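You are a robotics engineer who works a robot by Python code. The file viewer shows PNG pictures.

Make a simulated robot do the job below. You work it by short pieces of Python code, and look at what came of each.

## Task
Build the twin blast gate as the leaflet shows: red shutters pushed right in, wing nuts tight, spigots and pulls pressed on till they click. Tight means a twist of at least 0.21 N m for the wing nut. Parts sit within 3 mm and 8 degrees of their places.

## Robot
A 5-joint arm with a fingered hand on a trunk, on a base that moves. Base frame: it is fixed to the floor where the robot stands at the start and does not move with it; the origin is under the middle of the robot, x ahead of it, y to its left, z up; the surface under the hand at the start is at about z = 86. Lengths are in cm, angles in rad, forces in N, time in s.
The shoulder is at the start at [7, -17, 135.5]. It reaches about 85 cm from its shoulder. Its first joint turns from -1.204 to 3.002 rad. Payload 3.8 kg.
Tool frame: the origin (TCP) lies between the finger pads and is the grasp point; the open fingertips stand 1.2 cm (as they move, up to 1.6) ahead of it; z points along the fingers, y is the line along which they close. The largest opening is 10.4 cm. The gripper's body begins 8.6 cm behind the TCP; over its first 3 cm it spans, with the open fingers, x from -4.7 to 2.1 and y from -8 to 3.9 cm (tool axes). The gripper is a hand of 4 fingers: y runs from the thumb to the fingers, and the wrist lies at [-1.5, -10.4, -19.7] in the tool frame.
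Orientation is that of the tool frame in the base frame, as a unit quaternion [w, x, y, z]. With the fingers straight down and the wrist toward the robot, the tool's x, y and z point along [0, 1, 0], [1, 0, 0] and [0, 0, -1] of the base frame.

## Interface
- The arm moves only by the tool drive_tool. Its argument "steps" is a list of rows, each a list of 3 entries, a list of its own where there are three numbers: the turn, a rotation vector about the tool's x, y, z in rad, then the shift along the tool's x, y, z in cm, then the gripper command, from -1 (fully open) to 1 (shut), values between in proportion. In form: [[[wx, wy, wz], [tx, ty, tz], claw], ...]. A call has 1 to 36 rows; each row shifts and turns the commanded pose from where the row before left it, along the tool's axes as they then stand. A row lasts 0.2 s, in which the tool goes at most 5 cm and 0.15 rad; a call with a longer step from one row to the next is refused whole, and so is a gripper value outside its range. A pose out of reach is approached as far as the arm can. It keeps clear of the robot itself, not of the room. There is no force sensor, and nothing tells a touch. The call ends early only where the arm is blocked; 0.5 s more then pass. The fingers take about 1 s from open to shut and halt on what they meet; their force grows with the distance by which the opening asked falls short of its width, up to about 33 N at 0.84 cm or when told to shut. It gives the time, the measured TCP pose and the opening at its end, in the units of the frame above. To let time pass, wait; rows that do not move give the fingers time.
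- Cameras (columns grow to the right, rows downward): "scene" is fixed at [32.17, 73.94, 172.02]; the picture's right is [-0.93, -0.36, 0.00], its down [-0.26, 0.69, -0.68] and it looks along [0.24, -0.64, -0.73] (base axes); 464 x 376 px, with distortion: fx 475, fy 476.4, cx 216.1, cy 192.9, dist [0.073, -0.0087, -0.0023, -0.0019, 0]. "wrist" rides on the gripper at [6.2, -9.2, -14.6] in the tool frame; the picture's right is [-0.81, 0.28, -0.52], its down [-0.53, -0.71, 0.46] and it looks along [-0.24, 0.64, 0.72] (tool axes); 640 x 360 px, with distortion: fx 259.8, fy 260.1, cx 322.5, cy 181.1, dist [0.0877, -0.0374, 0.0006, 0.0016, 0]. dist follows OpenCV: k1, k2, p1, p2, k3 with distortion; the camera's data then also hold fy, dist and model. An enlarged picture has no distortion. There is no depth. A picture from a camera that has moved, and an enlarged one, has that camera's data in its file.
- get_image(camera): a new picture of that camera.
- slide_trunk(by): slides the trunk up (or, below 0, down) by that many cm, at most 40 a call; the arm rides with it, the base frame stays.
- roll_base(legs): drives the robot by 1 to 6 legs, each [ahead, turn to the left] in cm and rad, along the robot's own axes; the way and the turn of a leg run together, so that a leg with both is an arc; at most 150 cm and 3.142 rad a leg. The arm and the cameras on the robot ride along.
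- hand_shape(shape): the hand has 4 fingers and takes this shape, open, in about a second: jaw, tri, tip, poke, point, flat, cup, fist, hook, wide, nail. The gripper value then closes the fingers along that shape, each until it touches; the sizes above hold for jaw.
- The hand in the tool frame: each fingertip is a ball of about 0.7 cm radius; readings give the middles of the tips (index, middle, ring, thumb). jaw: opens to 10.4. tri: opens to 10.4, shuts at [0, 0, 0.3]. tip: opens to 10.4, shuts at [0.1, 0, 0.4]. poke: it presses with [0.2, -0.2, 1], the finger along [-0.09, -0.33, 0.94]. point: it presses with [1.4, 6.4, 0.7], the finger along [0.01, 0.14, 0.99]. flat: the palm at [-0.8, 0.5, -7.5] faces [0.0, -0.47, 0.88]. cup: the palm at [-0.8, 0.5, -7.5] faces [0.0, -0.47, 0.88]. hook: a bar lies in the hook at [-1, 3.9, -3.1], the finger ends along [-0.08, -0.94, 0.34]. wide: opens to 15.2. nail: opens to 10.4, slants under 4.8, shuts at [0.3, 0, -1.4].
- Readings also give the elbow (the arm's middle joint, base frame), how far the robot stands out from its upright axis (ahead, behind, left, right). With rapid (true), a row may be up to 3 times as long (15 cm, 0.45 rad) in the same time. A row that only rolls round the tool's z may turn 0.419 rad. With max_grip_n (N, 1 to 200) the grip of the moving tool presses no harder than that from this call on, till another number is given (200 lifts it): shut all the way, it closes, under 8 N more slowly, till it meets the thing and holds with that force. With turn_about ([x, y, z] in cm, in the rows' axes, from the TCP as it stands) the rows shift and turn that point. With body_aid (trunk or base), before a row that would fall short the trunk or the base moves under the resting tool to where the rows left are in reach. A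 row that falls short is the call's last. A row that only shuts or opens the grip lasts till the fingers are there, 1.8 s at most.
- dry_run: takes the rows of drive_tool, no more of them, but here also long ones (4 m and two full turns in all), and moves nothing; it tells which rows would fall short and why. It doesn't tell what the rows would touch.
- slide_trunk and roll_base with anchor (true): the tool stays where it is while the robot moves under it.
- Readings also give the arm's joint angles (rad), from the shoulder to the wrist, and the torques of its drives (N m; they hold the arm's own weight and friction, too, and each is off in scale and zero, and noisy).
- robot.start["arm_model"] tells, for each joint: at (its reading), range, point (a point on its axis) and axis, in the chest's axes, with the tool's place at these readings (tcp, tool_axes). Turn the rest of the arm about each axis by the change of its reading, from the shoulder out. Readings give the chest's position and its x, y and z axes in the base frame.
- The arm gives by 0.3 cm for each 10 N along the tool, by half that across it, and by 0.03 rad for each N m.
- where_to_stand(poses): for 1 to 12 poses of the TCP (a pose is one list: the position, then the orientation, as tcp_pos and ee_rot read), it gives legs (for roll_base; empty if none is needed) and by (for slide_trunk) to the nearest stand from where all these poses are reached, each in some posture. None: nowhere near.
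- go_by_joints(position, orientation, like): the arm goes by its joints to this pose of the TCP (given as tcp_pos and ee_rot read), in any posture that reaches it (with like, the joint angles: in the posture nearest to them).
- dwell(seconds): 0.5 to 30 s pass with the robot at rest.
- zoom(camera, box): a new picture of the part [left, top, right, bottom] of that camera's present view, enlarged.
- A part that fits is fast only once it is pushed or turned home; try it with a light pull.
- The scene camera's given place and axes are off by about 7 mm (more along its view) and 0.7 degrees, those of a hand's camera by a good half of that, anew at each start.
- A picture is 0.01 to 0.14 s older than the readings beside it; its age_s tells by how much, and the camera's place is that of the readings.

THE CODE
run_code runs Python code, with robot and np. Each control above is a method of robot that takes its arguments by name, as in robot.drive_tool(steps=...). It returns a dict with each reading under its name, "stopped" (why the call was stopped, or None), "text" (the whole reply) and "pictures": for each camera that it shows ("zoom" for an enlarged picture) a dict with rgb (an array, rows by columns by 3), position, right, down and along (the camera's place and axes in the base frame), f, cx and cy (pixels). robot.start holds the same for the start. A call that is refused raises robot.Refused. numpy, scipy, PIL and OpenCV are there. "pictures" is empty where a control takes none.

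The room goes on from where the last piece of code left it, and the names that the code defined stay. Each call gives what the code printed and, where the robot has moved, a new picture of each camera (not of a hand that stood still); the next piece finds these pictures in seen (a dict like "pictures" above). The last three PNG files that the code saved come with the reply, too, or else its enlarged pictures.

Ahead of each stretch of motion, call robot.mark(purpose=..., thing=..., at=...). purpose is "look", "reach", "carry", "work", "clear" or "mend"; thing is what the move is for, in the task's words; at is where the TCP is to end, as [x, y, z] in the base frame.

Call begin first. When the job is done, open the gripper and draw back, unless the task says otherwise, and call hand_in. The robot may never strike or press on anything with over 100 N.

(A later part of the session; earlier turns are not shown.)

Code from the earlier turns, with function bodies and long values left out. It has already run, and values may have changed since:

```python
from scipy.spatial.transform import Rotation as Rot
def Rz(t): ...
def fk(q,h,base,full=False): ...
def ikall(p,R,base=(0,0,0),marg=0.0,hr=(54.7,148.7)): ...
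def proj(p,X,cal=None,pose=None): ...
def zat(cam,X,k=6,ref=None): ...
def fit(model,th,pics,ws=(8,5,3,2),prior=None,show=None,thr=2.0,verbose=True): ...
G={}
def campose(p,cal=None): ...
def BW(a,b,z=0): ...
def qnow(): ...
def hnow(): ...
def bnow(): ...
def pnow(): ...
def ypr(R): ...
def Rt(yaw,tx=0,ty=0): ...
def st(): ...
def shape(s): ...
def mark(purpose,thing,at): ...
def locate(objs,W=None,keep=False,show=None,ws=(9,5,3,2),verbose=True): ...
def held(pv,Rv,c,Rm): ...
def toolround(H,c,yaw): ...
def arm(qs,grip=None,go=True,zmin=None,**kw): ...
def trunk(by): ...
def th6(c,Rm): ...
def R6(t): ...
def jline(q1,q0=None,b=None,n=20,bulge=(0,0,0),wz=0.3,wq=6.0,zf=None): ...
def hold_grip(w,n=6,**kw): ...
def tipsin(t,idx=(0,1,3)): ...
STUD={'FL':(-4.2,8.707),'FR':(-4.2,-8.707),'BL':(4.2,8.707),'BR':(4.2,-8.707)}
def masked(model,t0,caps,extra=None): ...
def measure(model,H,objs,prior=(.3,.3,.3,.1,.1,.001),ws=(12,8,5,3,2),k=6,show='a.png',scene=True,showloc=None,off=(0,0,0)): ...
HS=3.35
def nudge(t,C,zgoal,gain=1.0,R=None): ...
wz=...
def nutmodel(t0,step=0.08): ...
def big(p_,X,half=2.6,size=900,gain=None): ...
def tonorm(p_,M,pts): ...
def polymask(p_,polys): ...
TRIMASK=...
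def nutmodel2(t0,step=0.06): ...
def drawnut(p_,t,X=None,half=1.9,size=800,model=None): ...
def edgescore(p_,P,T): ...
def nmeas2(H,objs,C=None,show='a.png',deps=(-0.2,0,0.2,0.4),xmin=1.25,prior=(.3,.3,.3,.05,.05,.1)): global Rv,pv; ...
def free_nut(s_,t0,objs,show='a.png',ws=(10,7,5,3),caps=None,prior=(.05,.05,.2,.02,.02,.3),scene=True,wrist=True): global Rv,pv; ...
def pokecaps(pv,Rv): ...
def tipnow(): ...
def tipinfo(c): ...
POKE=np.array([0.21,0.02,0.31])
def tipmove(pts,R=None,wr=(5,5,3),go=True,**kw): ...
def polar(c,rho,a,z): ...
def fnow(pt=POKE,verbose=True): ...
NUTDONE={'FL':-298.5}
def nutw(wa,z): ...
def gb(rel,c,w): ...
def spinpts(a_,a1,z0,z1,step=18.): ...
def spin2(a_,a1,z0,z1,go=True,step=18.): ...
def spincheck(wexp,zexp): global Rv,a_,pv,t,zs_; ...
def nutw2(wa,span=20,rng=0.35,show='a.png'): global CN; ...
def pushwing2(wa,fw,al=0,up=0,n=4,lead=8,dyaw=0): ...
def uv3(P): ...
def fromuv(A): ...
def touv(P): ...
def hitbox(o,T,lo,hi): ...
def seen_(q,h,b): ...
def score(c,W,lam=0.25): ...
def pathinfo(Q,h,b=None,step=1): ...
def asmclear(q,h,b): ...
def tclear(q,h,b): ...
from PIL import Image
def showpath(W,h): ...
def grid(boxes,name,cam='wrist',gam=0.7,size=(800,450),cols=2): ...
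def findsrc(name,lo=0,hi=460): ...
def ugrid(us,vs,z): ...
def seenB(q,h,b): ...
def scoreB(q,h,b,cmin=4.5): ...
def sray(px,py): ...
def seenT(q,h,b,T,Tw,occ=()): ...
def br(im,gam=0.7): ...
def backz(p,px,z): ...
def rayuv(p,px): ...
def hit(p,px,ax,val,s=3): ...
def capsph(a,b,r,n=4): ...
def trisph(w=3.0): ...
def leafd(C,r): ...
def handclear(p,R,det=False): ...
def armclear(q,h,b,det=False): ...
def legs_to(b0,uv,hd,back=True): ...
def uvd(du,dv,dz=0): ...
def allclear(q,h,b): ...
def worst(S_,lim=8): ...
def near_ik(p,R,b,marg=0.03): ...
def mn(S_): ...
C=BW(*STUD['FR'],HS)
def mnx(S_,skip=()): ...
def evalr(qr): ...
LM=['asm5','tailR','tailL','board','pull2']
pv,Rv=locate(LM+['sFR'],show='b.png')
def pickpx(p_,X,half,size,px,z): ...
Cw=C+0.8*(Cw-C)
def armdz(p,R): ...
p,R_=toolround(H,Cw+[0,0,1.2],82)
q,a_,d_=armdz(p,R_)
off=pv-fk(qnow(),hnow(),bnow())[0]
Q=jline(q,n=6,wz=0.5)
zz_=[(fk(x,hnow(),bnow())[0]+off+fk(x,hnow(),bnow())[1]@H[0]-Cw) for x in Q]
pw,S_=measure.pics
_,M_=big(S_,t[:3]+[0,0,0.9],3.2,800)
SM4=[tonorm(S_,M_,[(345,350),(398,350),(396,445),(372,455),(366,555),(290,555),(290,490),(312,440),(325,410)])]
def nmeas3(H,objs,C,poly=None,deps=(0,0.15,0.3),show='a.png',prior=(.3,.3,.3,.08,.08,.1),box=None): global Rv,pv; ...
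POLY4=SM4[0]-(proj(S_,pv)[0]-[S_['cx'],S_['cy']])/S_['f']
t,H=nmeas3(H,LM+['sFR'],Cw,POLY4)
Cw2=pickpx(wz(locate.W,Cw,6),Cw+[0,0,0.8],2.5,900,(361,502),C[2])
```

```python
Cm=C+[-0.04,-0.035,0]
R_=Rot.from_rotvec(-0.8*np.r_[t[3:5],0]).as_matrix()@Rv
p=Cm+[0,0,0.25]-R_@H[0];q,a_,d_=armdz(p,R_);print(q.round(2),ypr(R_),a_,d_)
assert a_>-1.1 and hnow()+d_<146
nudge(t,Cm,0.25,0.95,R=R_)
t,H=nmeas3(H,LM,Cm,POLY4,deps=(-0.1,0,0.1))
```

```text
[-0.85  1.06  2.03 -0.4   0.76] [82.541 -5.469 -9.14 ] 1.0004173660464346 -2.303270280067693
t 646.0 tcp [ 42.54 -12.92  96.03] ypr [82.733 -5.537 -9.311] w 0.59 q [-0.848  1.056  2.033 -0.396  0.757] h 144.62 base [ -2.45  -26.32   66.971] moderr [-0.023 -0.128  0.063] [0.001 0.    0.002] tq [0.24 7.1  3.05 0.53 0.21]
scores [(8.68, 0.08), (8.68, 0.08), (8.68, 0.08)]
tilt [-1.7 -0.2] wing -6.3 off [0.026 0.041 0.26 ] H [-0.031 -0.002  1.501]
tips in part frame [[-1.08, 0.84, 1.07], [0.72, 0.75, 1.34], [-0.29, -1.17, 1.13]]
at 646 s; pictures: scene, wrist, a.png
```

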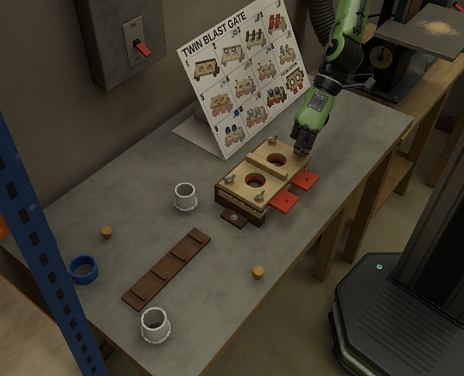

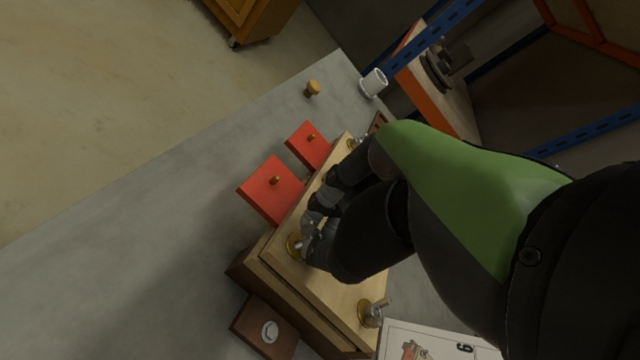

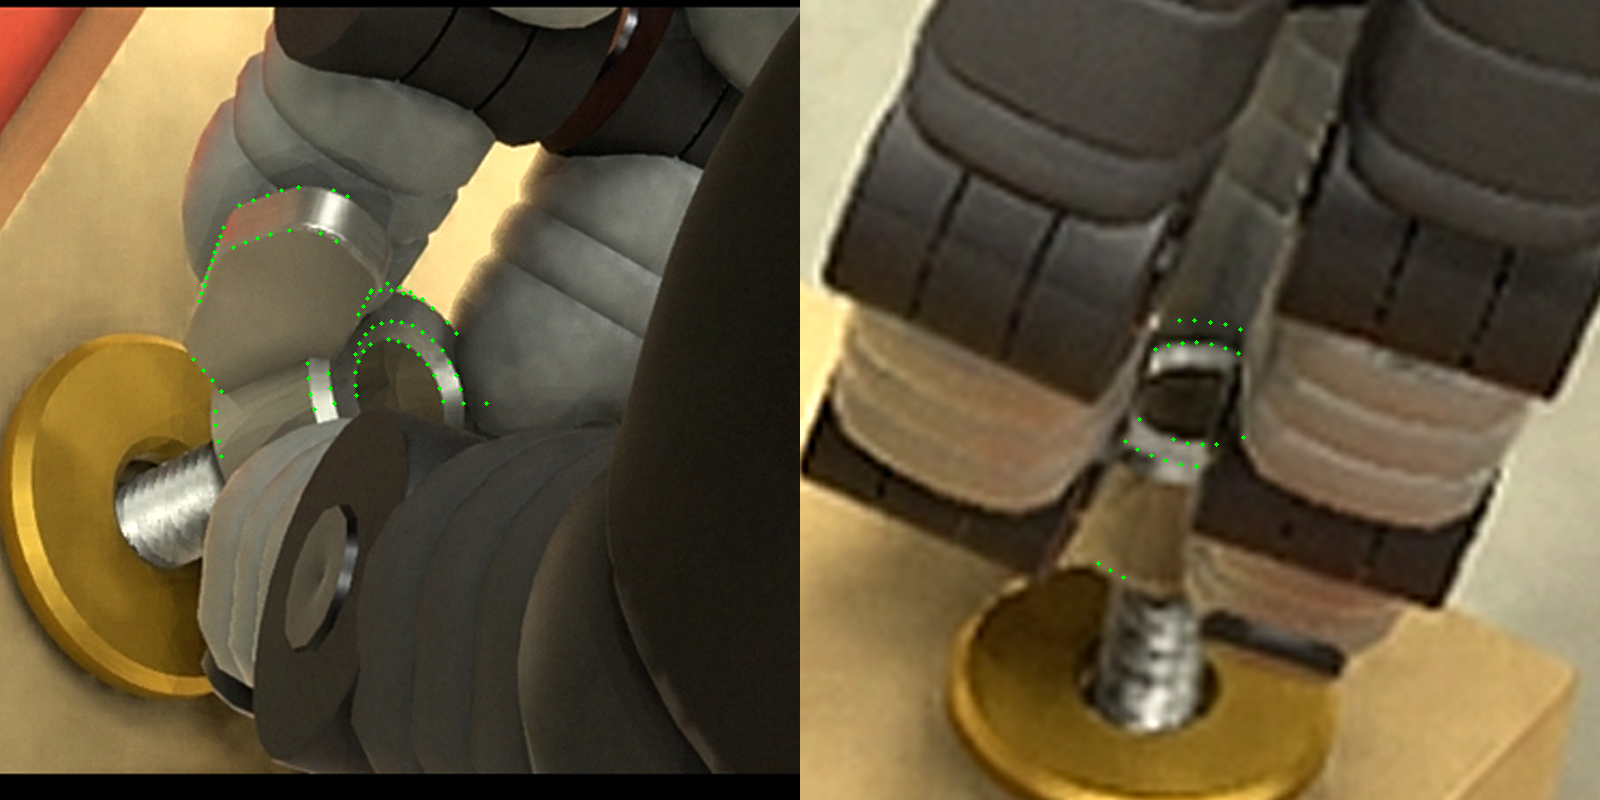

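```python
z0=pv[2];trunk(-0.45);st()
t,H=nmeas3(H,LM,Cm,POLY4,deps=(-0.1,0,0.1));print('hand went',pv[2]-z0);fnow(np.array([0,0,0.4]))
```

```text
t 646.8 tcp [ 42.53 -12.96  95.36] ypr [82.615 -5.439 -9.426] w 0.59 q [-0.848  1.052  2.032 -0.393  0.754] h 144.13 base [ -2.49  -26.29   66.971] moderr [ 0.083 -0.182 -0.063] [-0.003 -0.003 -0.001] tq [0.67 7.21 3.13 0.53 0.23]
scores [(8.06, -0.04), (8.1, -0.04), (8.02, 0.11)]
tilt [-1.5  0.1] wing -6.3 off [ 0.079  0.003 -0.231] H [-0.013 -0.014  1.472]
tips in part frame [[-1.06, 0.86, 1.03], [0.74, 0.77, 1.31], [-0.27, -1.15, 1.11]]
hand went -0.5151516744871003
F [ 0.1  2.  -2.8] |F| 3.4 dir 88 resid [-0.09 -0.17 -0.    0.03 -0.05]
at 647 s; pictures: scene, wrist, a.png
```

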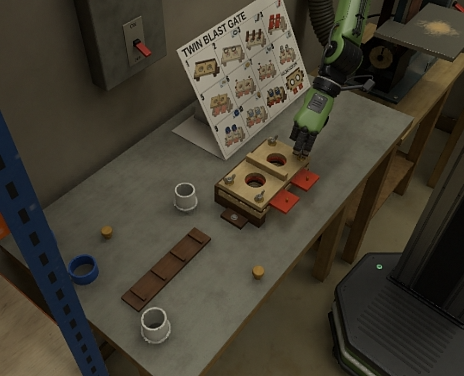

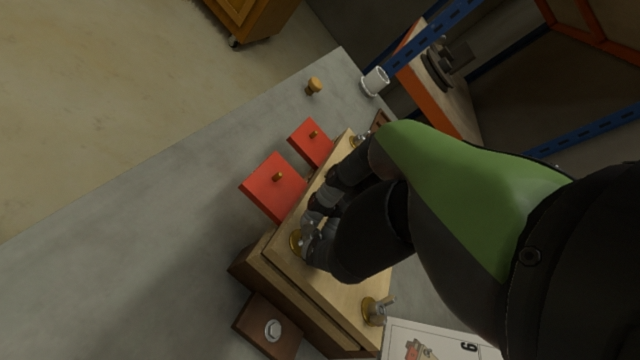

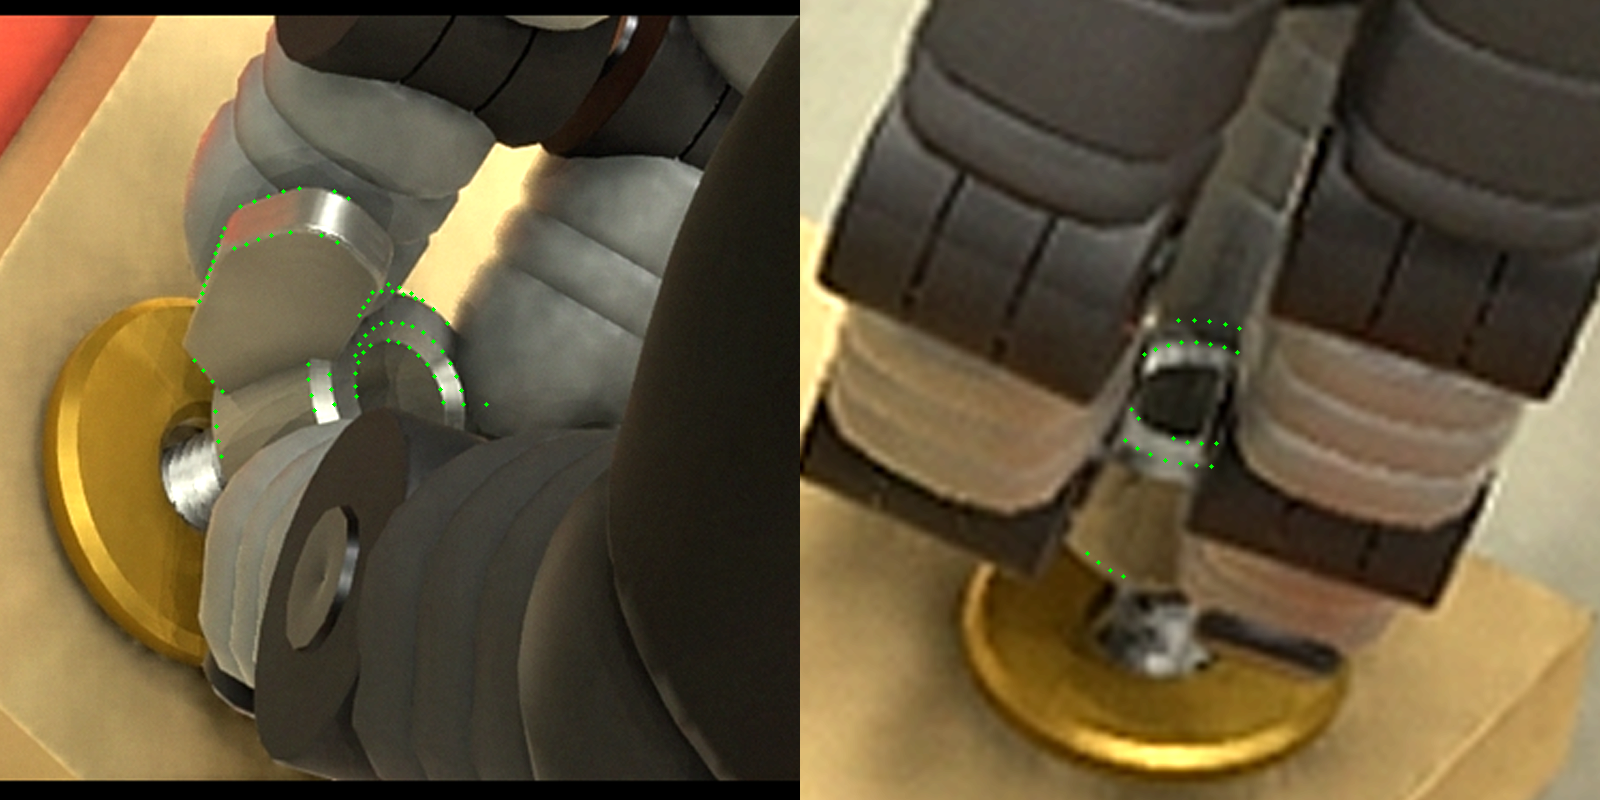

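```python
z0=pv[2];trunk(-0.40);st()
t,H=nmeas3(H,LM,Cm,POLY4,deps=(-0.1,0,0.1));print('hand went',pv[2]-z0);fnow(np.array([0,0,0.4]))
```

```text
t 647.6 tcp [ 42.52 -12.89  95.08] ypr [82.615 -5.439 -9.426] w 0.61 q [-0.848  1.052  2.032 -0.394  0.754] h 143.86 base [ -2.63  -26.4    66.971] moderr [ 0.198  0.013 -0.066] [-0.002 -0.002 -0.   ] tq [0.59 7.05 3.03 0.31 0.21]
scores [(7.99, -0.04), (7.99, -0.04), (7.8, 0.11)]
tilt [-1.3 -1.6] wing -6.0 off [ 0.054 -0.026 -0.547] H [-0.024 -0.039  1.436]
tips in part frame [[-1.1, 0.72, 1.08], [0.78, 0.79, 1.26], [-0.25, -1.13, 1.08]]
hand went -0.3515349511054069
F [ 0.4  0.4 -1.1] |F| 1.3 dir 44 resid [ 0.1  -0.49  0.07 -0.01 -0.04]
at 648 s; pictures: scene, wrist, a.png
```

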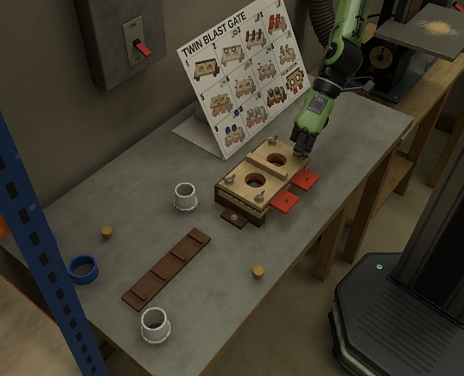

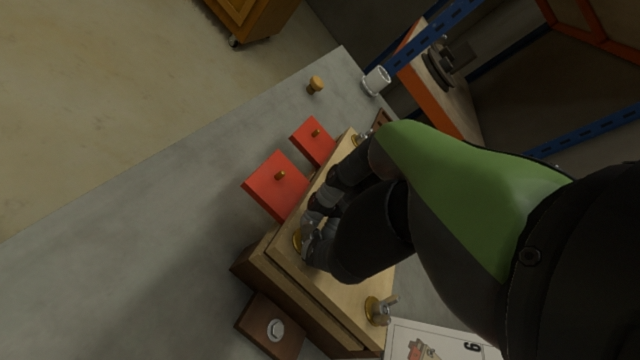

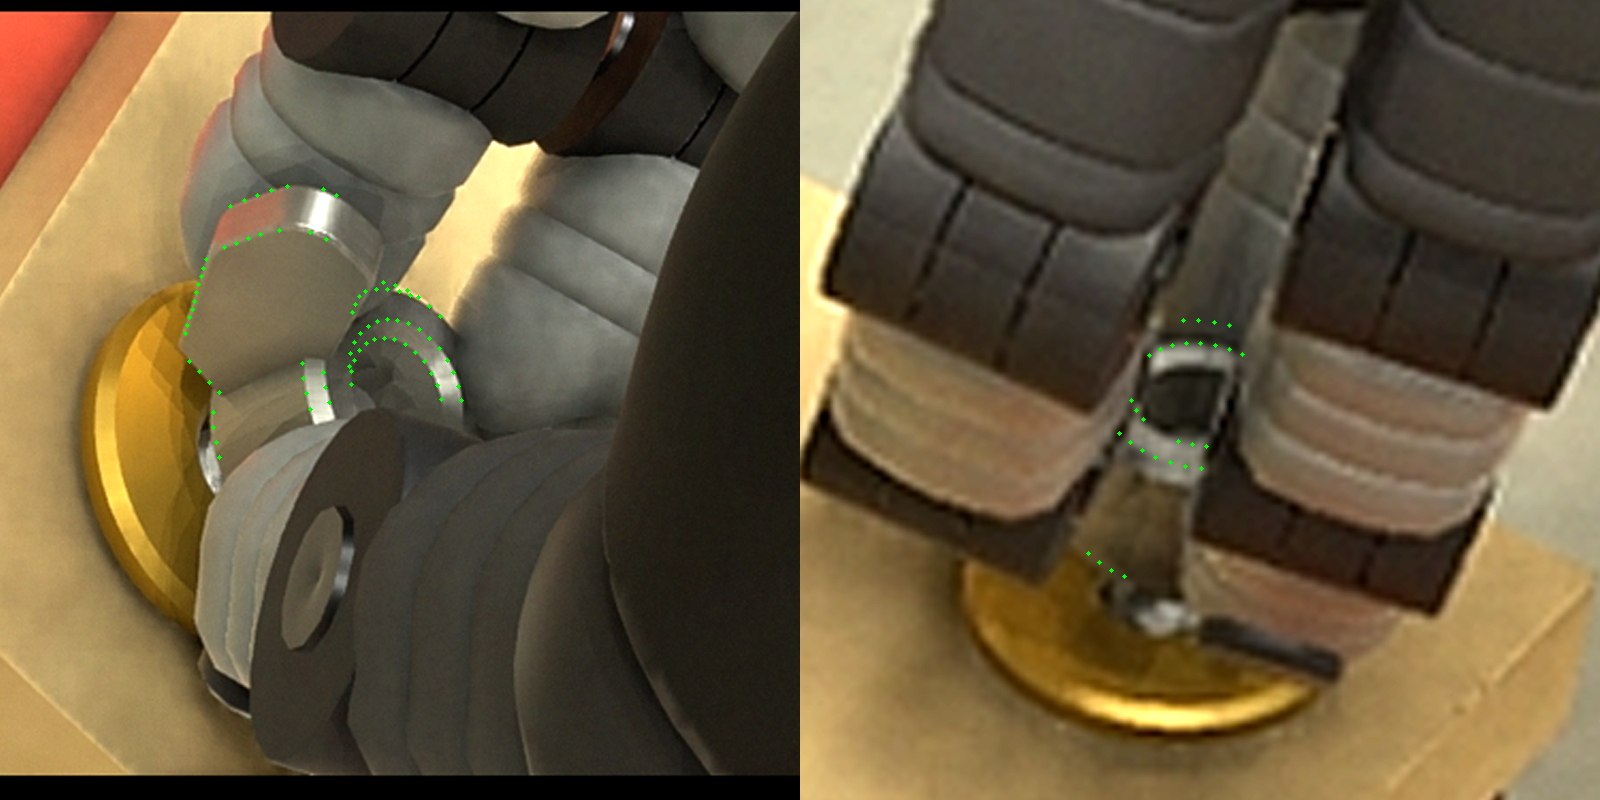

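```python
mark('clear','fourth wing nut',pnow()+[0,0,3.0])
hold_grip(2.6,4);trunk(3.0)
mark('reach','fourth wing nut',np.r_[C[:2],t[2]+1.6])
shape('poke');st()
tn=free_nut('FR',np.r_[C[:2],t[2],0,0,t[5]],LM)
```

```text
t 652.1 tcp [ 42.38 -12.85  98.08] ypr [82.603 -5.426 -9.197] w 0.0 q [-0.848  1.052  2.032 -0.393  0.754] h 146.74 base [ -2.59  -26.35   66.971] moderr [ 0.033 -0.012  0.047] [-0.003  0.001 -0.001] tq [0.1  7.92 3.15 0.36 0.26]
fit [ 42.579 -12.888  93.63   -0.003  -0.006  -0.125] n 639 med 0.34 inl 0.84
nut off [ 0.022 -0.05  -0.569] tilt [-0.2 -0.3] wing -7.2
at 652 s; pictures: scene, wrist, a.png
```

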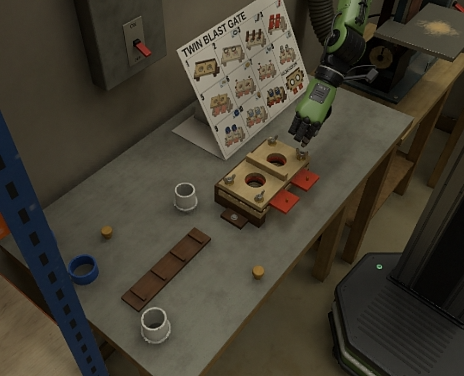

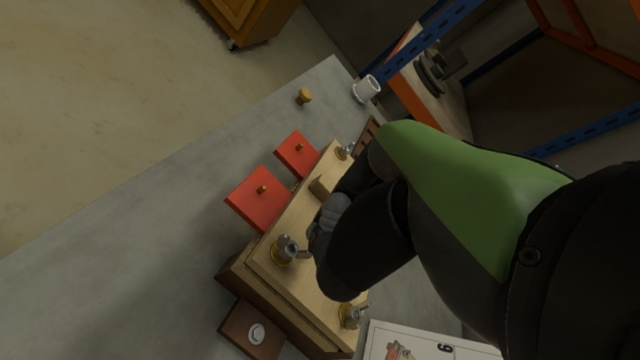

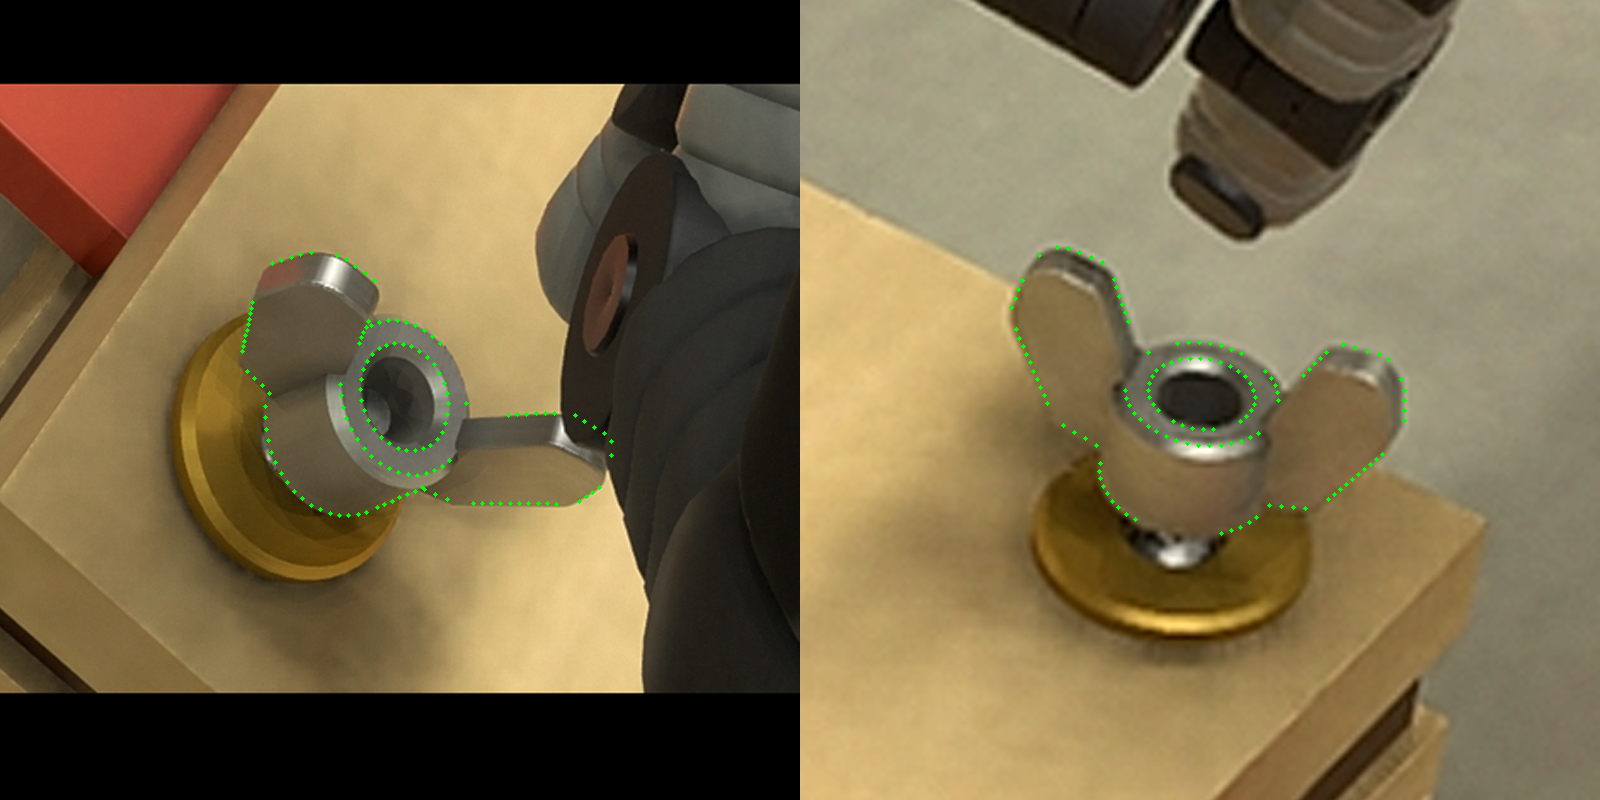

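```python
CN=np.r_[tn[:2],0];zs_=tn[2];CS=C[:2].copy()
a0=np.degrees(tn[5])-90;X=polar(CN,1.6,a0,tn[2]+1.35);R_=Rt(70)
off=pv-fk(qnow(),hnow(),bnow())[0]
q,h=min(ikall(X-R_@POKE-off,R_,bnow(),marg=0.05,hr=(100,148.3)),key=lambda x:np.linalg.norm(x[0]-qnow()));print(q.round(2),h,hnow())
Q=jline(q,n=7,wz=0.5)
zz_=[]
for q_ in Q:
    p_,R1=fk(q_,hnow(),bnow());d_=p_+off+R1@POKE-np.r_[CN[:2],zs_];zz_.append(d_[2]);print(d_.round(2),ypr(R1).round(1))
assert min(zz_)>2.9
arm(Q,max_grip_n=200);st()
pv,Rv=locate(LM,verbose=False);a_=tipinfo(tn[:3]);d_=tipnow()-tn[:3]
if 1.42<np.hypot(*d_[:2])<1.9:
    trunk(1.36-d_[2]);st()
    pv,Rv=locate(LM);tw=nutw(np.degrees(tn[5]),zs_);CN=np.r_[tw[:2],0];a_=tipinfo(np.r_[CN[:2],zs_]);Rspin=Rv.copy();spin2(a_,a_-360,zs_,zs_-0.09,go=False)
```

```text
[-0.94  1.24  2.06 -0.45  1.2 ] 143.225224851378 146.74
[-0.37 -0.23  4.18] [80.8 -5.  -7.7]
[-0.34 -0.46  4.31] [79.  -4.3 -6.2]
[-0.32 -0.69  4.43] [77.2 -3.6 -4.8]
[-0.29 -0.92  4.55] [75.4 -2.7 -3.5]
[-0.26 -1.14  4.66] [73.6 -1.9 -2.2]
[-0.23 -1.37  4.77] [71.8 -1.  -1.1]
[-0.2  -1.59  4.87] [70. -0. -0.]
t 653.2 tcp [ 42.73 -14.51  98.81] ypr [69.964 -0.113  0.02 ] w 0.0 q [-0.935  1.236  2.059 -0.457  1.194] h 146.74 base [ -2.56  -26.32   66.971] moderr [ 0.095 -0.129 -0.033] [0.002 0.002 0.001] tq [0.73 7.39 2.94 0.19 0.28]
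tip rho 1.53 ang -96.5 z 4.91 finger [0.17 0.1  0.24]
t 654.3 tcp [ 42.67 -14.36  95.33] ypr [70.189  0.186 -0.265] w 0.0 q [-0.937  1.239  2.059 -0.459  1.194] h 143.08 base [ -2.53  -26.3    66.971] moderr [-0.041  0.083  0.164] [-0.001  0.001  0.004] tq [1.58 7.02 2.34 0.35 0.21]
vis [ 42.612 -14.501  95.287] [70.076  0.074 -0.272] adj [ 0.379 -0.534  1.61  -0.101 -0.106 -0.072] n [('asm5', 113), ('tailR', 70), ('tailL', 70), ('board', 178), ('pull2', 60)] med 0.24 inl 0.92
wrist nut [-0.006 -0.049 -0.569] wing -6.6
tip rho 1.54 ang -95.4 z 1.35 finger [0.17 0.1  0.24]
dev [0.   5.51 2.91 2.84] step 0.04
at 654 s; pictures: scene, wrist, 3115_zoom.png, 3116_zoom.png, 3117_zoom.png
```

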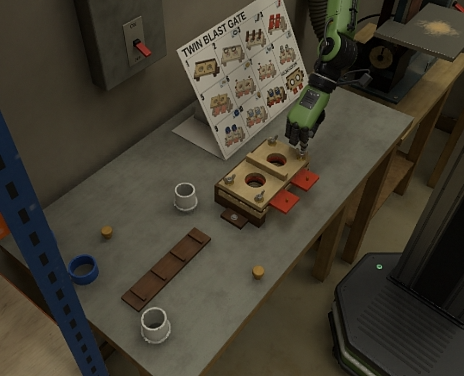

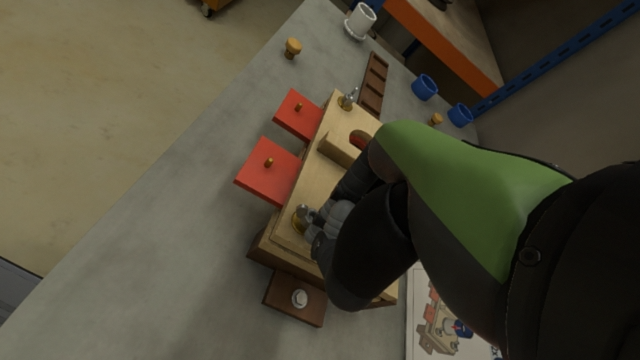

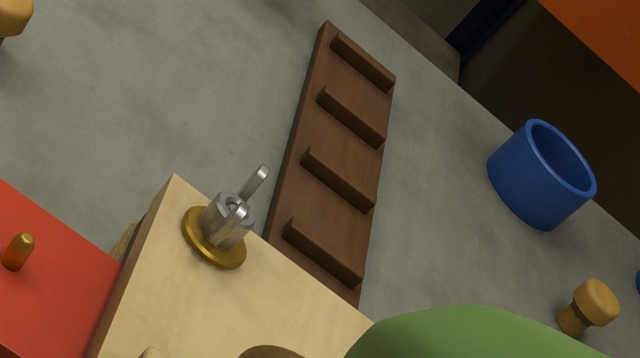

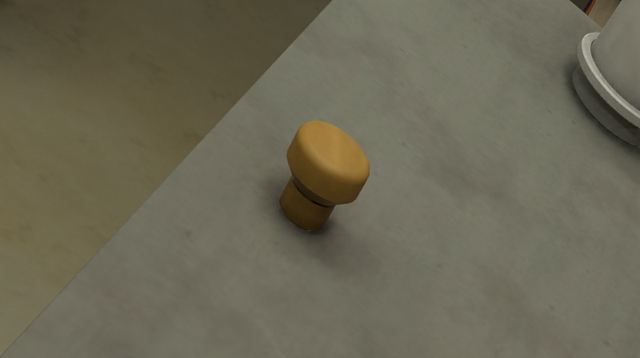

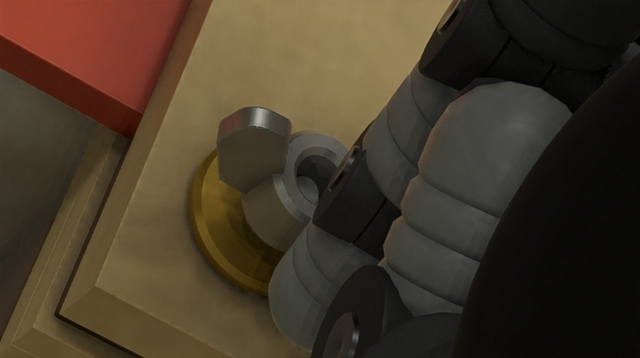

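```python
spin2(a_,-455,zs_,zs_-0.085)
wa=spincheck(-491,zs_-0.085)
```

```text
dev [0.   5.51 2.91 2.84] step 0.04
t 658.7 tcp [ 42.56 -14.38  95.16] ypr [69.854 -0.757 -0.331] w 0.0 q [-0.923  1.21   2.049 -0.449  1.168] h 143.32 base [ -2.64  -26.26   66.996] moderr [-0.116 -0.149 -0.04 ] [-0.    -0.002  0.   ] tq [1.92 7.39 2.1  0.24 0.18]
tilt mrad [-0.8  0.3]
wing -442.8 (expected -491) z -0.600
tip rho 1.45 ang -97.0 z 1.25 finger [ 0.38 -0.68 -0.04]
F [ 1.6  3.  -3.7] |F| 5.1 dir 63 resid [ 0.07 -0.15  0.03  0.02 -0.05]
tip along 1.95 normal -0.83 z 1.59 | Fn -1.9 Fa -2.8 Fz -3.7 | twist -0.042 Nm
at 659 s; pictures: scene, wrist, a.png
```

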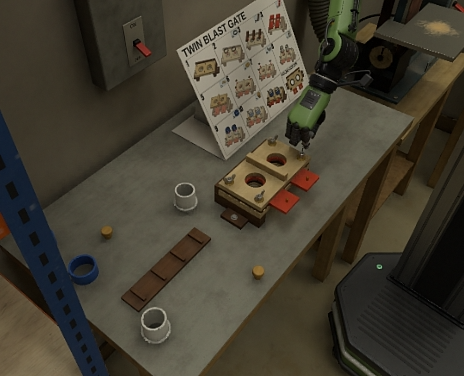

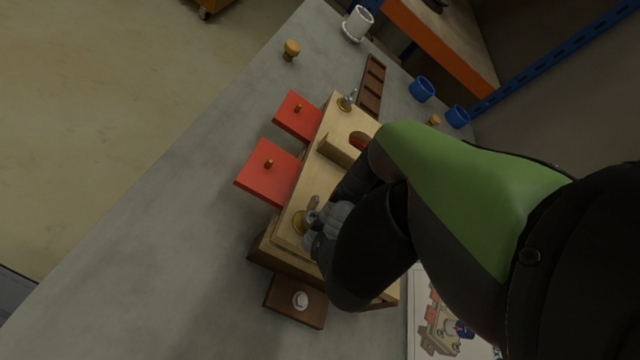

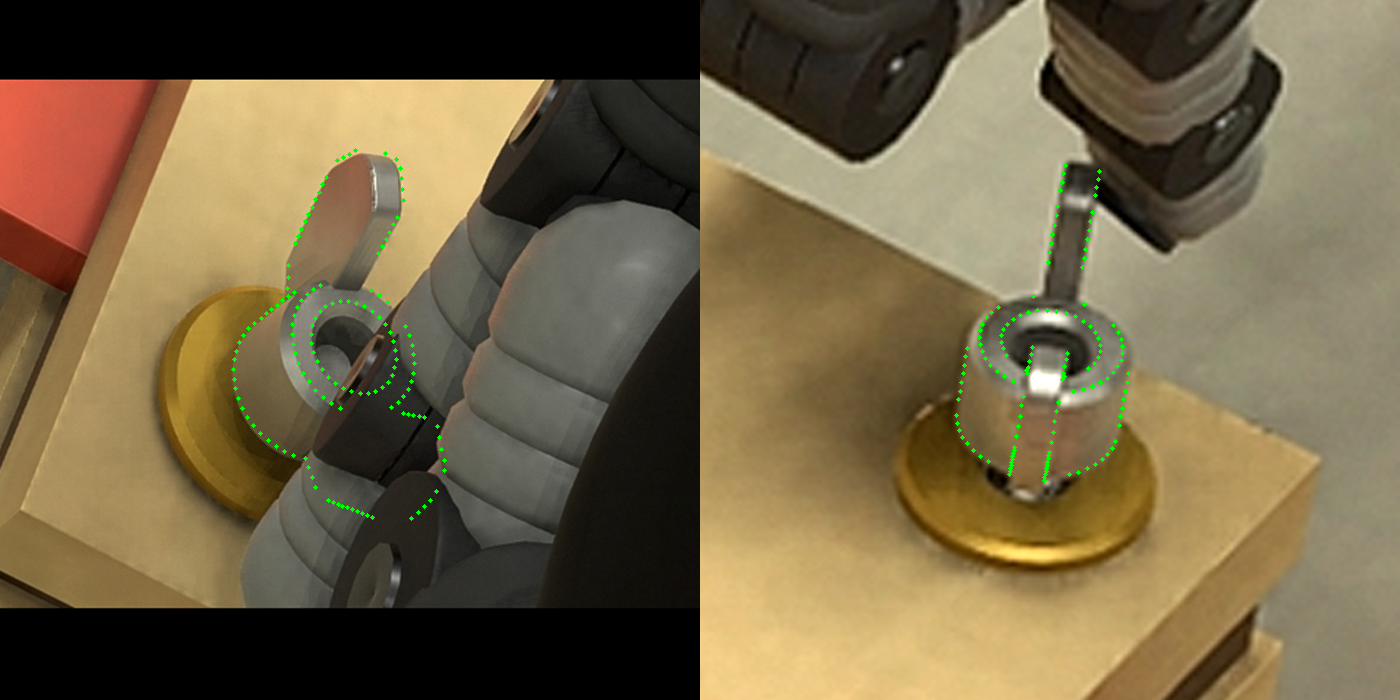

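```python
pts=np.vstack([[polar(CN,1.6,-113,zs_+1.3),polar(CN,1.55,-132,zs_+1.27)],spinpts(-132,-353,zs_-0.02,zs_-0.05)])
mark('work','fourth wing nut',pts[-1]-Rv@POKE);tipmove(pts,R=Rspin);st()
wa=spincheck(-389-180,zs_-0.035)
```

```text
dev [0.   5.62 3.06 3.06] step 0.04
t 662.7 tcp [ 44.24 -12.67  95.12] ypr [68.897 -4.36  -0.238] w 0.0 q [-0.857  1.154  2.004 -0.412  1.124] h 143.4 base [ -2.54  -26.25   66.971] moderr [-0.043 -0.088 -0.231] [-0.     0.001 -0.002] tq [1.   8.23 2.92 0.33 0.25]
tilt mrad [0.4 0. ]
wing -550.1 (expected -569) z -0.631
tip rho 1.50 ang 8.5 z 1.24 finger [0.21 0.35 0.41]
F [-0.2 -1.   1.7] |F| 2.0 dir -103 resid [-0.05  0.13 -0.03  0.01 -0.  ]
tip along -1.49 normal -0.81 z 1.17 | Fn -1.0 Fa 0.0 Fz 1.7 | twist 0.015 Nm
at 663 s; pictures: scene, wrist, a.png
```

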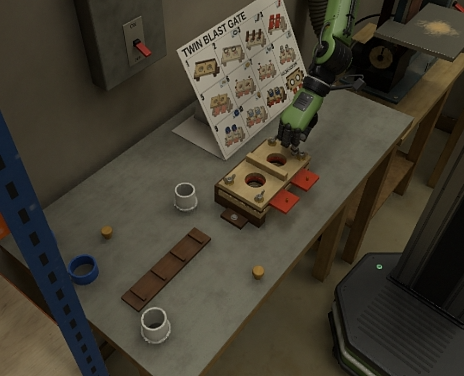

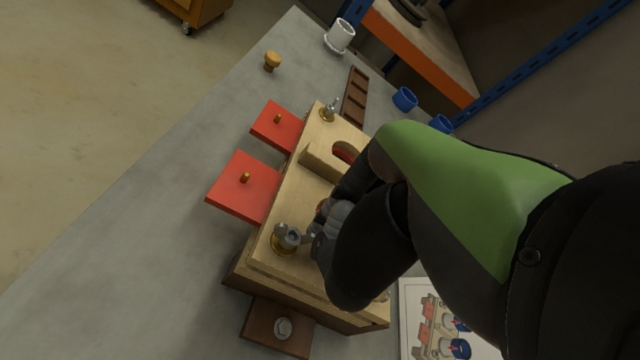

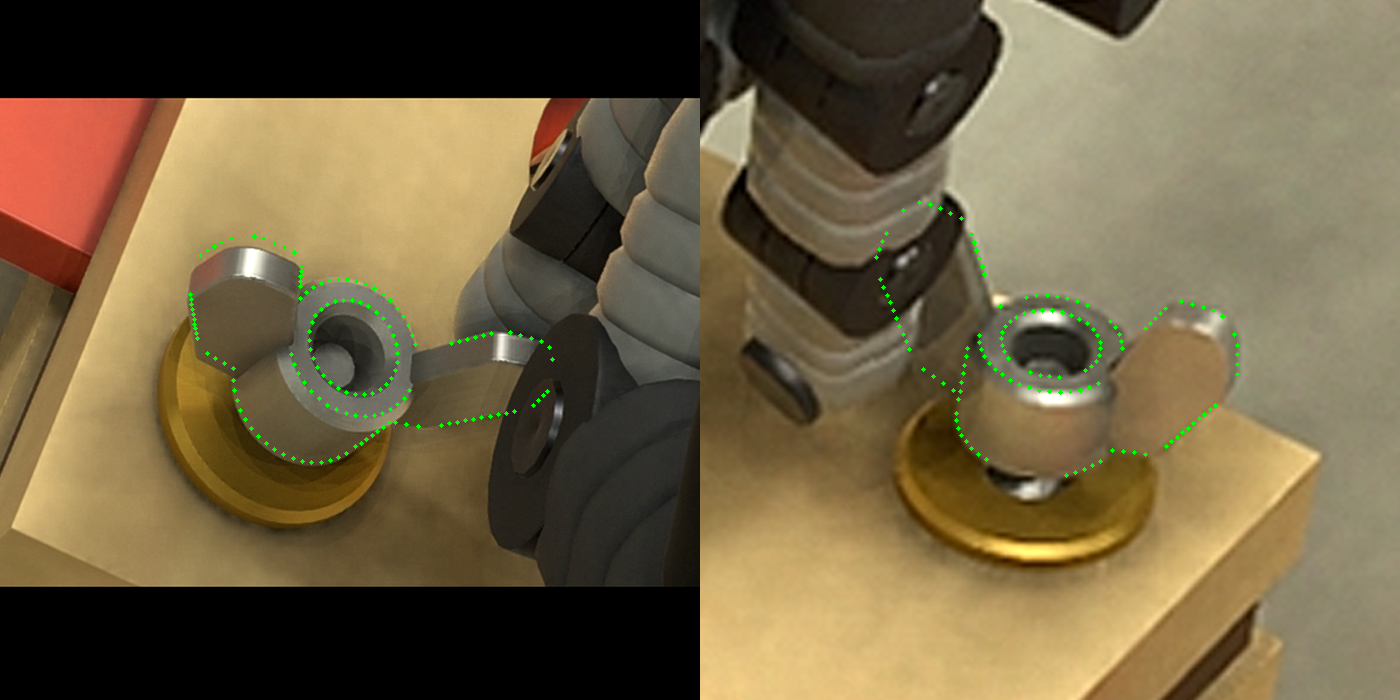

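```python
def spin3(a_,a1,z0,z1,bias,dr=-0.1,dz=0.0):
    pts=spinpts(a_,a1,z0,z1);e=pts[:,:2]-CN[:2];rel=np.degrees(np.arctan2(e[:,1],e[:,0]))-ypr(Rspin)[0]
    pts[:,:2]+=e/np.linalg.norm(e,axis=1)[:,None]*(dr*(1-0.7*gb(rel,70,45)))[:,None];pts[:,2]+=dz
    spin3.last=pts[-1].copy();mark('work','fourth wing nut',pts[-1]-Rv@POKE);tipmove(pts+bias,R=Rspin);st()
bias=0.7*(tipnow()-pts[-1]);print(bias)
spin3(a_,-353,zs_,zs_-0.1,bias)
wa=spincheck(-915,zs_-0.1);print(tipnow()-spin3.last)
```

```text
[ 0.08   0.037 -0.028]
dev [0.   5.62 3.08 3.15] step 0.04
t 667.2 tcp [ 44.07 -12.62  95.14] ypr [68.783 -4.472 -0.212] w 0.0 q [-0.855  1.143  2.011 -0.421  1.117] h 143.32 base [ -2.46  -26.24   66.976] moderr [-0.026 -0.078 -0.11 ] [0.    0.001 0.   ] tq [-0.8   8.04  2.06 -0.02  0.24]
tilt mrad [0.2 0.4]
wing -929.4 (expected -915) z -0.715
tip rho 1.36 ang 12.1 z 1.27 finger [ 0.18 -0.05  0.25]
F [-0.7 -3.  -0.7] |F| 3.1 dir -103 resid [-0.23  0.56 -0.12  0.01  0.05]
tip along -1.06 normal -0.83 z 1.33 | Fn -2.9 Fa -0.9 Fz -0.7 | twist 0.030 Nm
[ 0.061  0.13  -0.016]
at 667 s; pictures: scene, wrist, a.png
```

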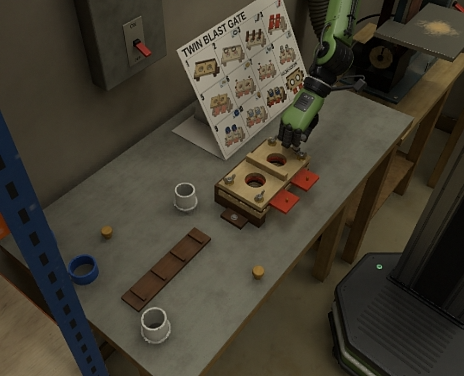

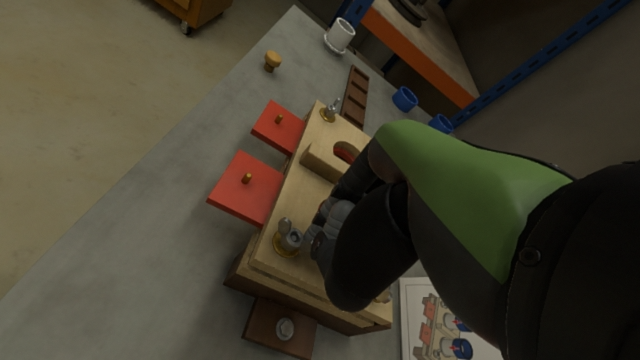

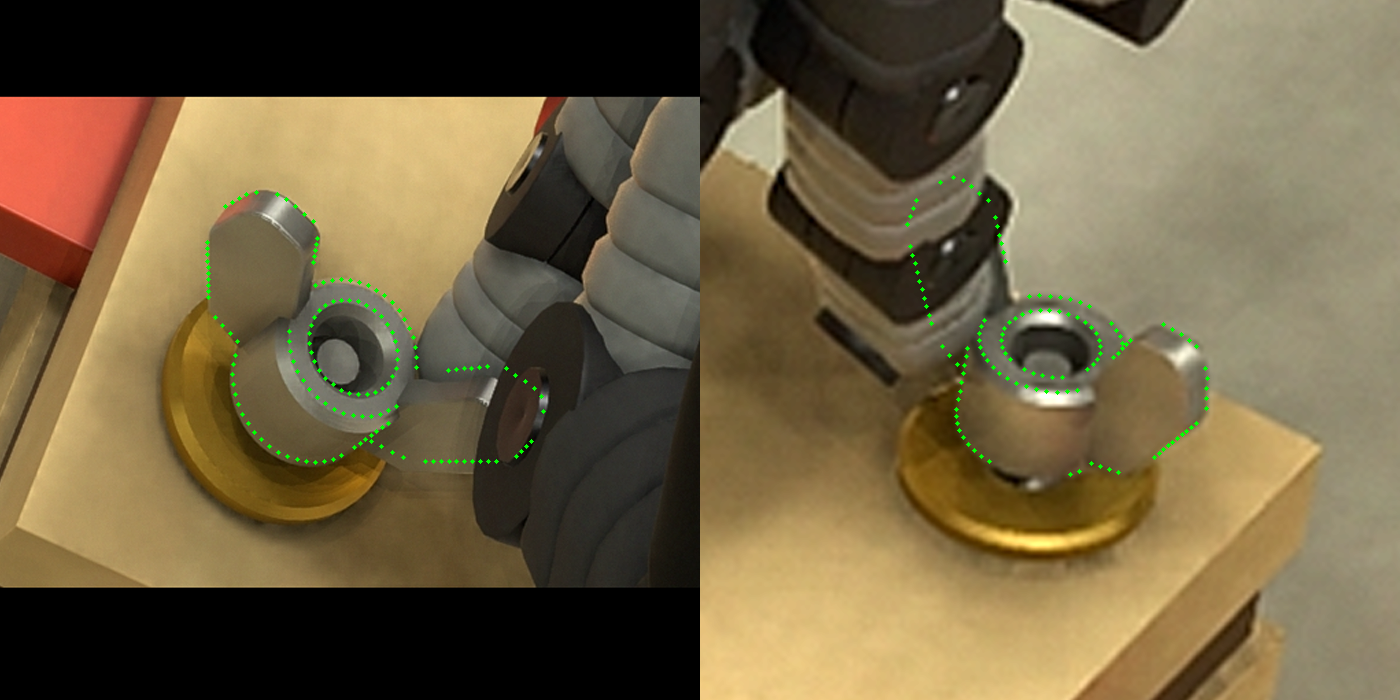

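```python
bias=0.7*(tipnow()-spin3.last)
spin3(a_,-353,zs_-0.01,zs_-0.11,bias)
wa=spincheck(-1289,zs_-0.1);print(tipnow()-spin3.last)
```

```text
dev [0.   5.62 3.13 3.23] step 0.04
t 671.9 tcp [ 43.97 -12.8   95.01] ypr [68.463 -4.555 -0.65 ] w 0.0 q [-0.848  1.122  2.007 -0.428  1.094] h 143.51 base [ -2.55  -26.31   66.971] moderr [-0.097 -0.051 -0.163] [-0.     0.002 -0.001] tq [0.33 7.58 2.19 0.07 0.14]
tilt mrad [0.2 0.3]
wing -1271.8 (expected -1289) z -0.786
tip rho 1.25 ang 7.5 z 1.34 finger [0.23 0.39 0.38]
F [ 0.4 -0.7 -1.9] |F| 2.1 dir -57 resid [ 0.05 -0.16  0.03  0.03 -0.06]
tip along -1.23 normal -0.79 z 1.30 | Fn -0.6 Fa -0.5 Fz -1.9 | twist 0.006 Nm
[-0.027  0.007  0.081]
at 672 s; pictures: scene, wrist, a.png
```

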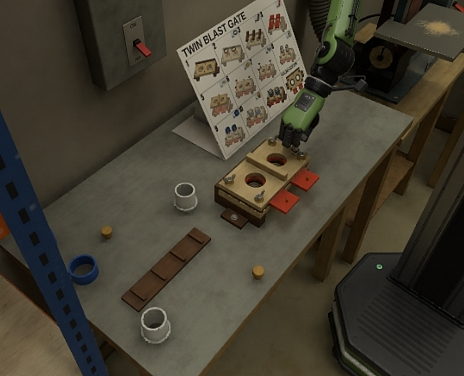

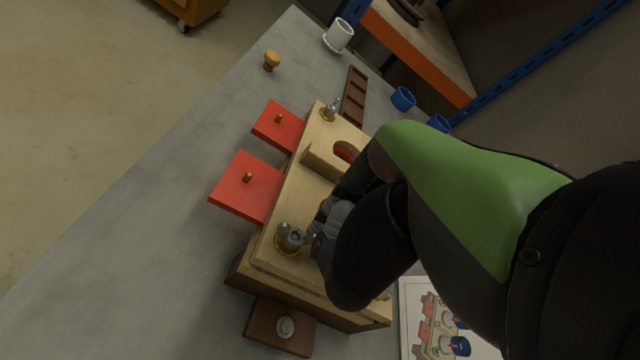

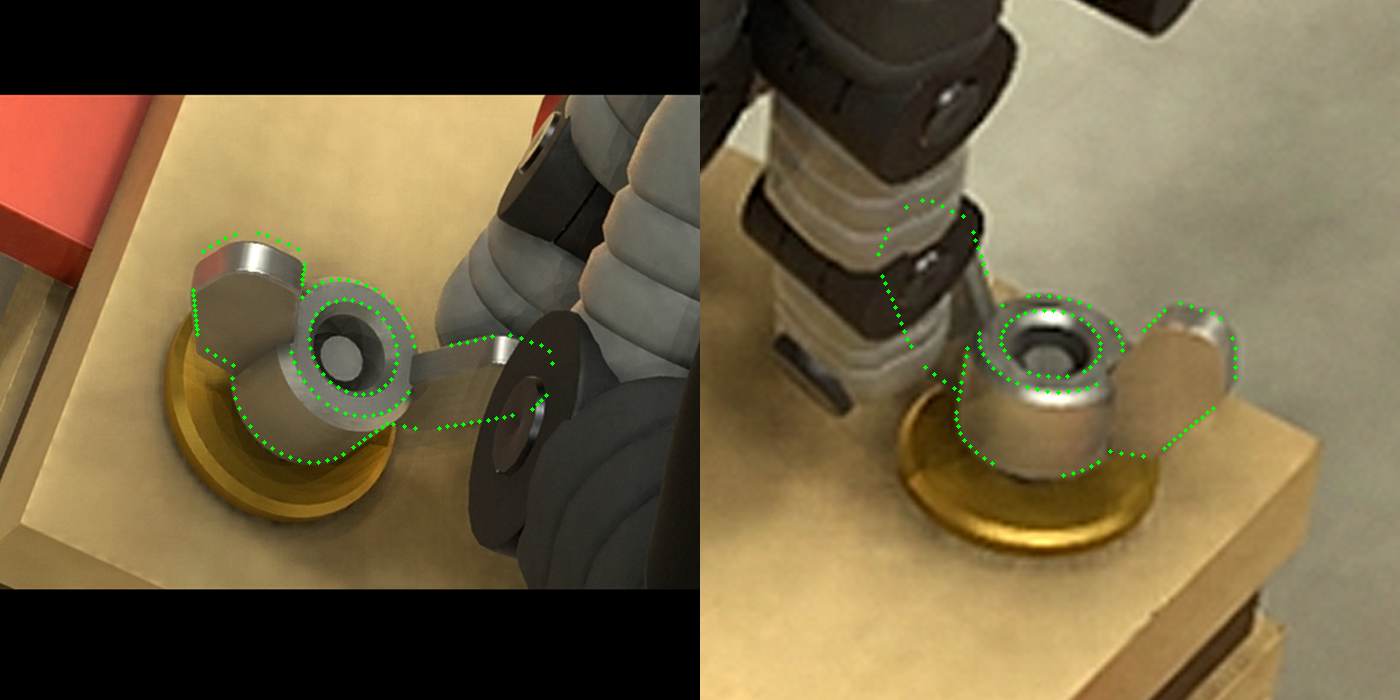

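```python
print(NUTDONE)
def scenez(s_,wa_,z0,caps=None):
    C_=BW(*STUD[s_],HS);out=[]
    for rep in range(2):
        S_=zat('scene',np.r_[C_[:2],C_[2]+z0+0.9],6);t_=np.r_[C_[:2],C_[2]+z0,0,0,np.radians(wa_)]
        m=nutmodel(t_,0.04);m=masked(m,t_,caps) if caps else m
        t_=fit(m,t_,[S_],ws=(5,3,2,2),prior=[.002,.002,.2,.0005,.0005,.1],verbose=False);out.append((round(t_[2]-C_[2],3),round(np.degrees(t_[5]),1)))
    return out,drawnut(S_,t_,half=2.4,size=500,model=nutmodel)
ims=[]
for s_,w_ in NUTDONE.items():
    o_,im=scenez(s_,w_,-0.95);print(s_,o_);ims.append(im)
for z0 in (-0.72,-0.86):
    o_,im=scenez('FR',wa,z0,pokecaps(pv,Rv));print('FR',o_)
ims.append(im);Image.fromarray(np.hstack(ims)).save('a.png')
```

```text
{'FL': -298.5, 'BL': np.float64(48.93250380212811), 'BR': np.float64(52.48692682355175)}
FL [(np.float64(-0.929), np.float64(-294.0)), (np.float64(-0.929), np.float64(-294.0))]
BL [(np.float64(-0.943), np.float64(49.9)), (np.float64(-0.942), np.float64(49.9))]
BR [(np.float64(-0.944), np.float64(54.8)), (np.float64(-0.944), np.float64(54.8))]
FR [(np.float64(-0.767), np.float64(-1271.5)), (np.float64(-0.767), np.float64(-1271.9))]
FR [(np.float64(-0.787), np.float64(-1271.2)), (np.float64(-0.786), np.float64(-1271.3))]
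at 672 s; pictures: a.png
```

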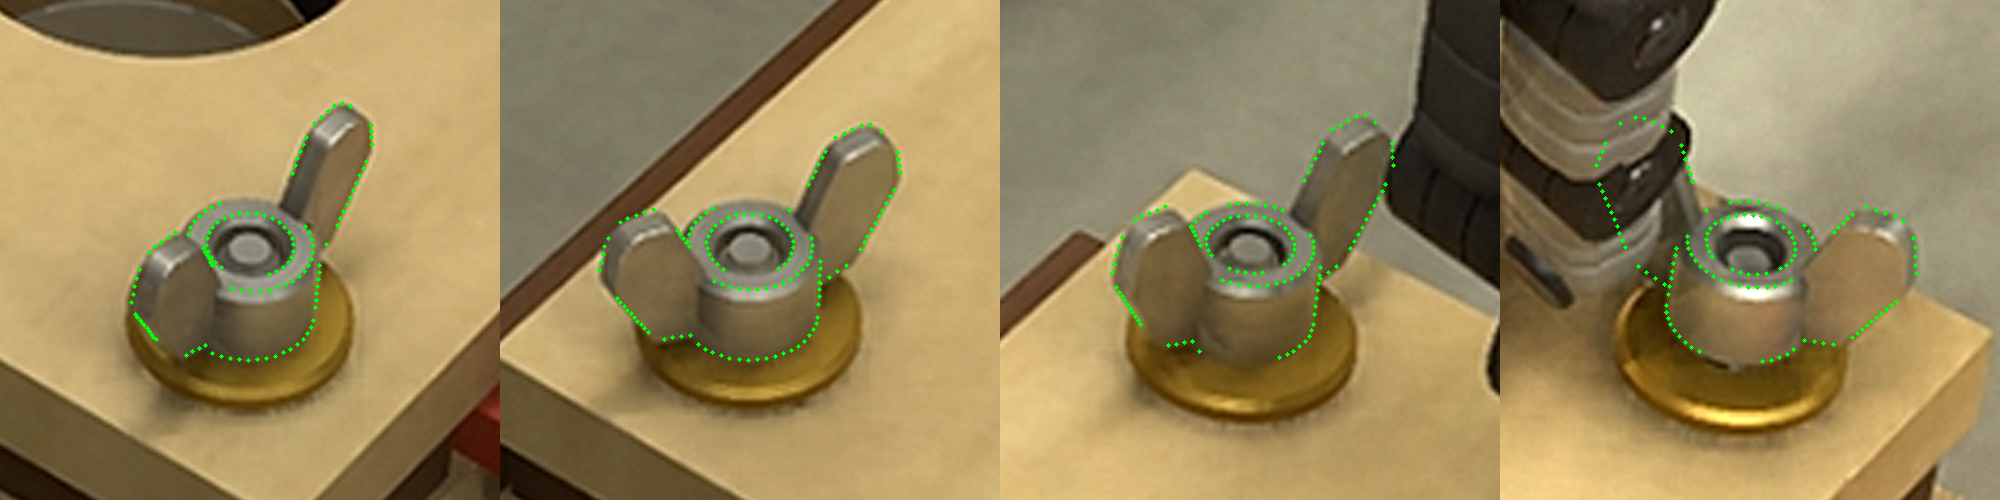

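```python
bias=0.7*(tipnow()-spin3.last)
spin3(a_,-372,zs_-0.02,zs_-0.13,bias)
wa=spincheck(-1665,zs_-0.11);print(tipnow()-spin3.last)
```

```text
dev [0.   5.66 3.34 3.57] step 0.04
t 676.7 tcp [ 44.25 -13.12  94.98] ypr [68.78  -3.529 -0.156] w 0.0 q [-0.871  1.162  2.007 -0.419  1.134] h 143.2 base [ -2.48  -26.27   66.971] moderr [0.053 0.025 0.024] [ 0.002  0.003 -0.   ] tq [-0.62  8.07  2.14  0.07  0.21]
tilt mrad [0.4 0.3]
wing -1649.8 (expected -1665) z -0.877
tip rho 1.33 ang -10.2 z 1.26 finger [0.2  0.26 0.42]
F [-0.8 -2.7 -0.3] |F| 2.9 dir -105 resid [-0.26  0.6  -0.13  0.04  0.01]
tip along -1.23 normal -0.69 z 1.17 | Fn -2.8 Fa -0.7 Fz -0.3 | twist 0.033 Nm
[0.06  0.029 0.001]
at 677 s; pictures: scene, wrist, a.png
```

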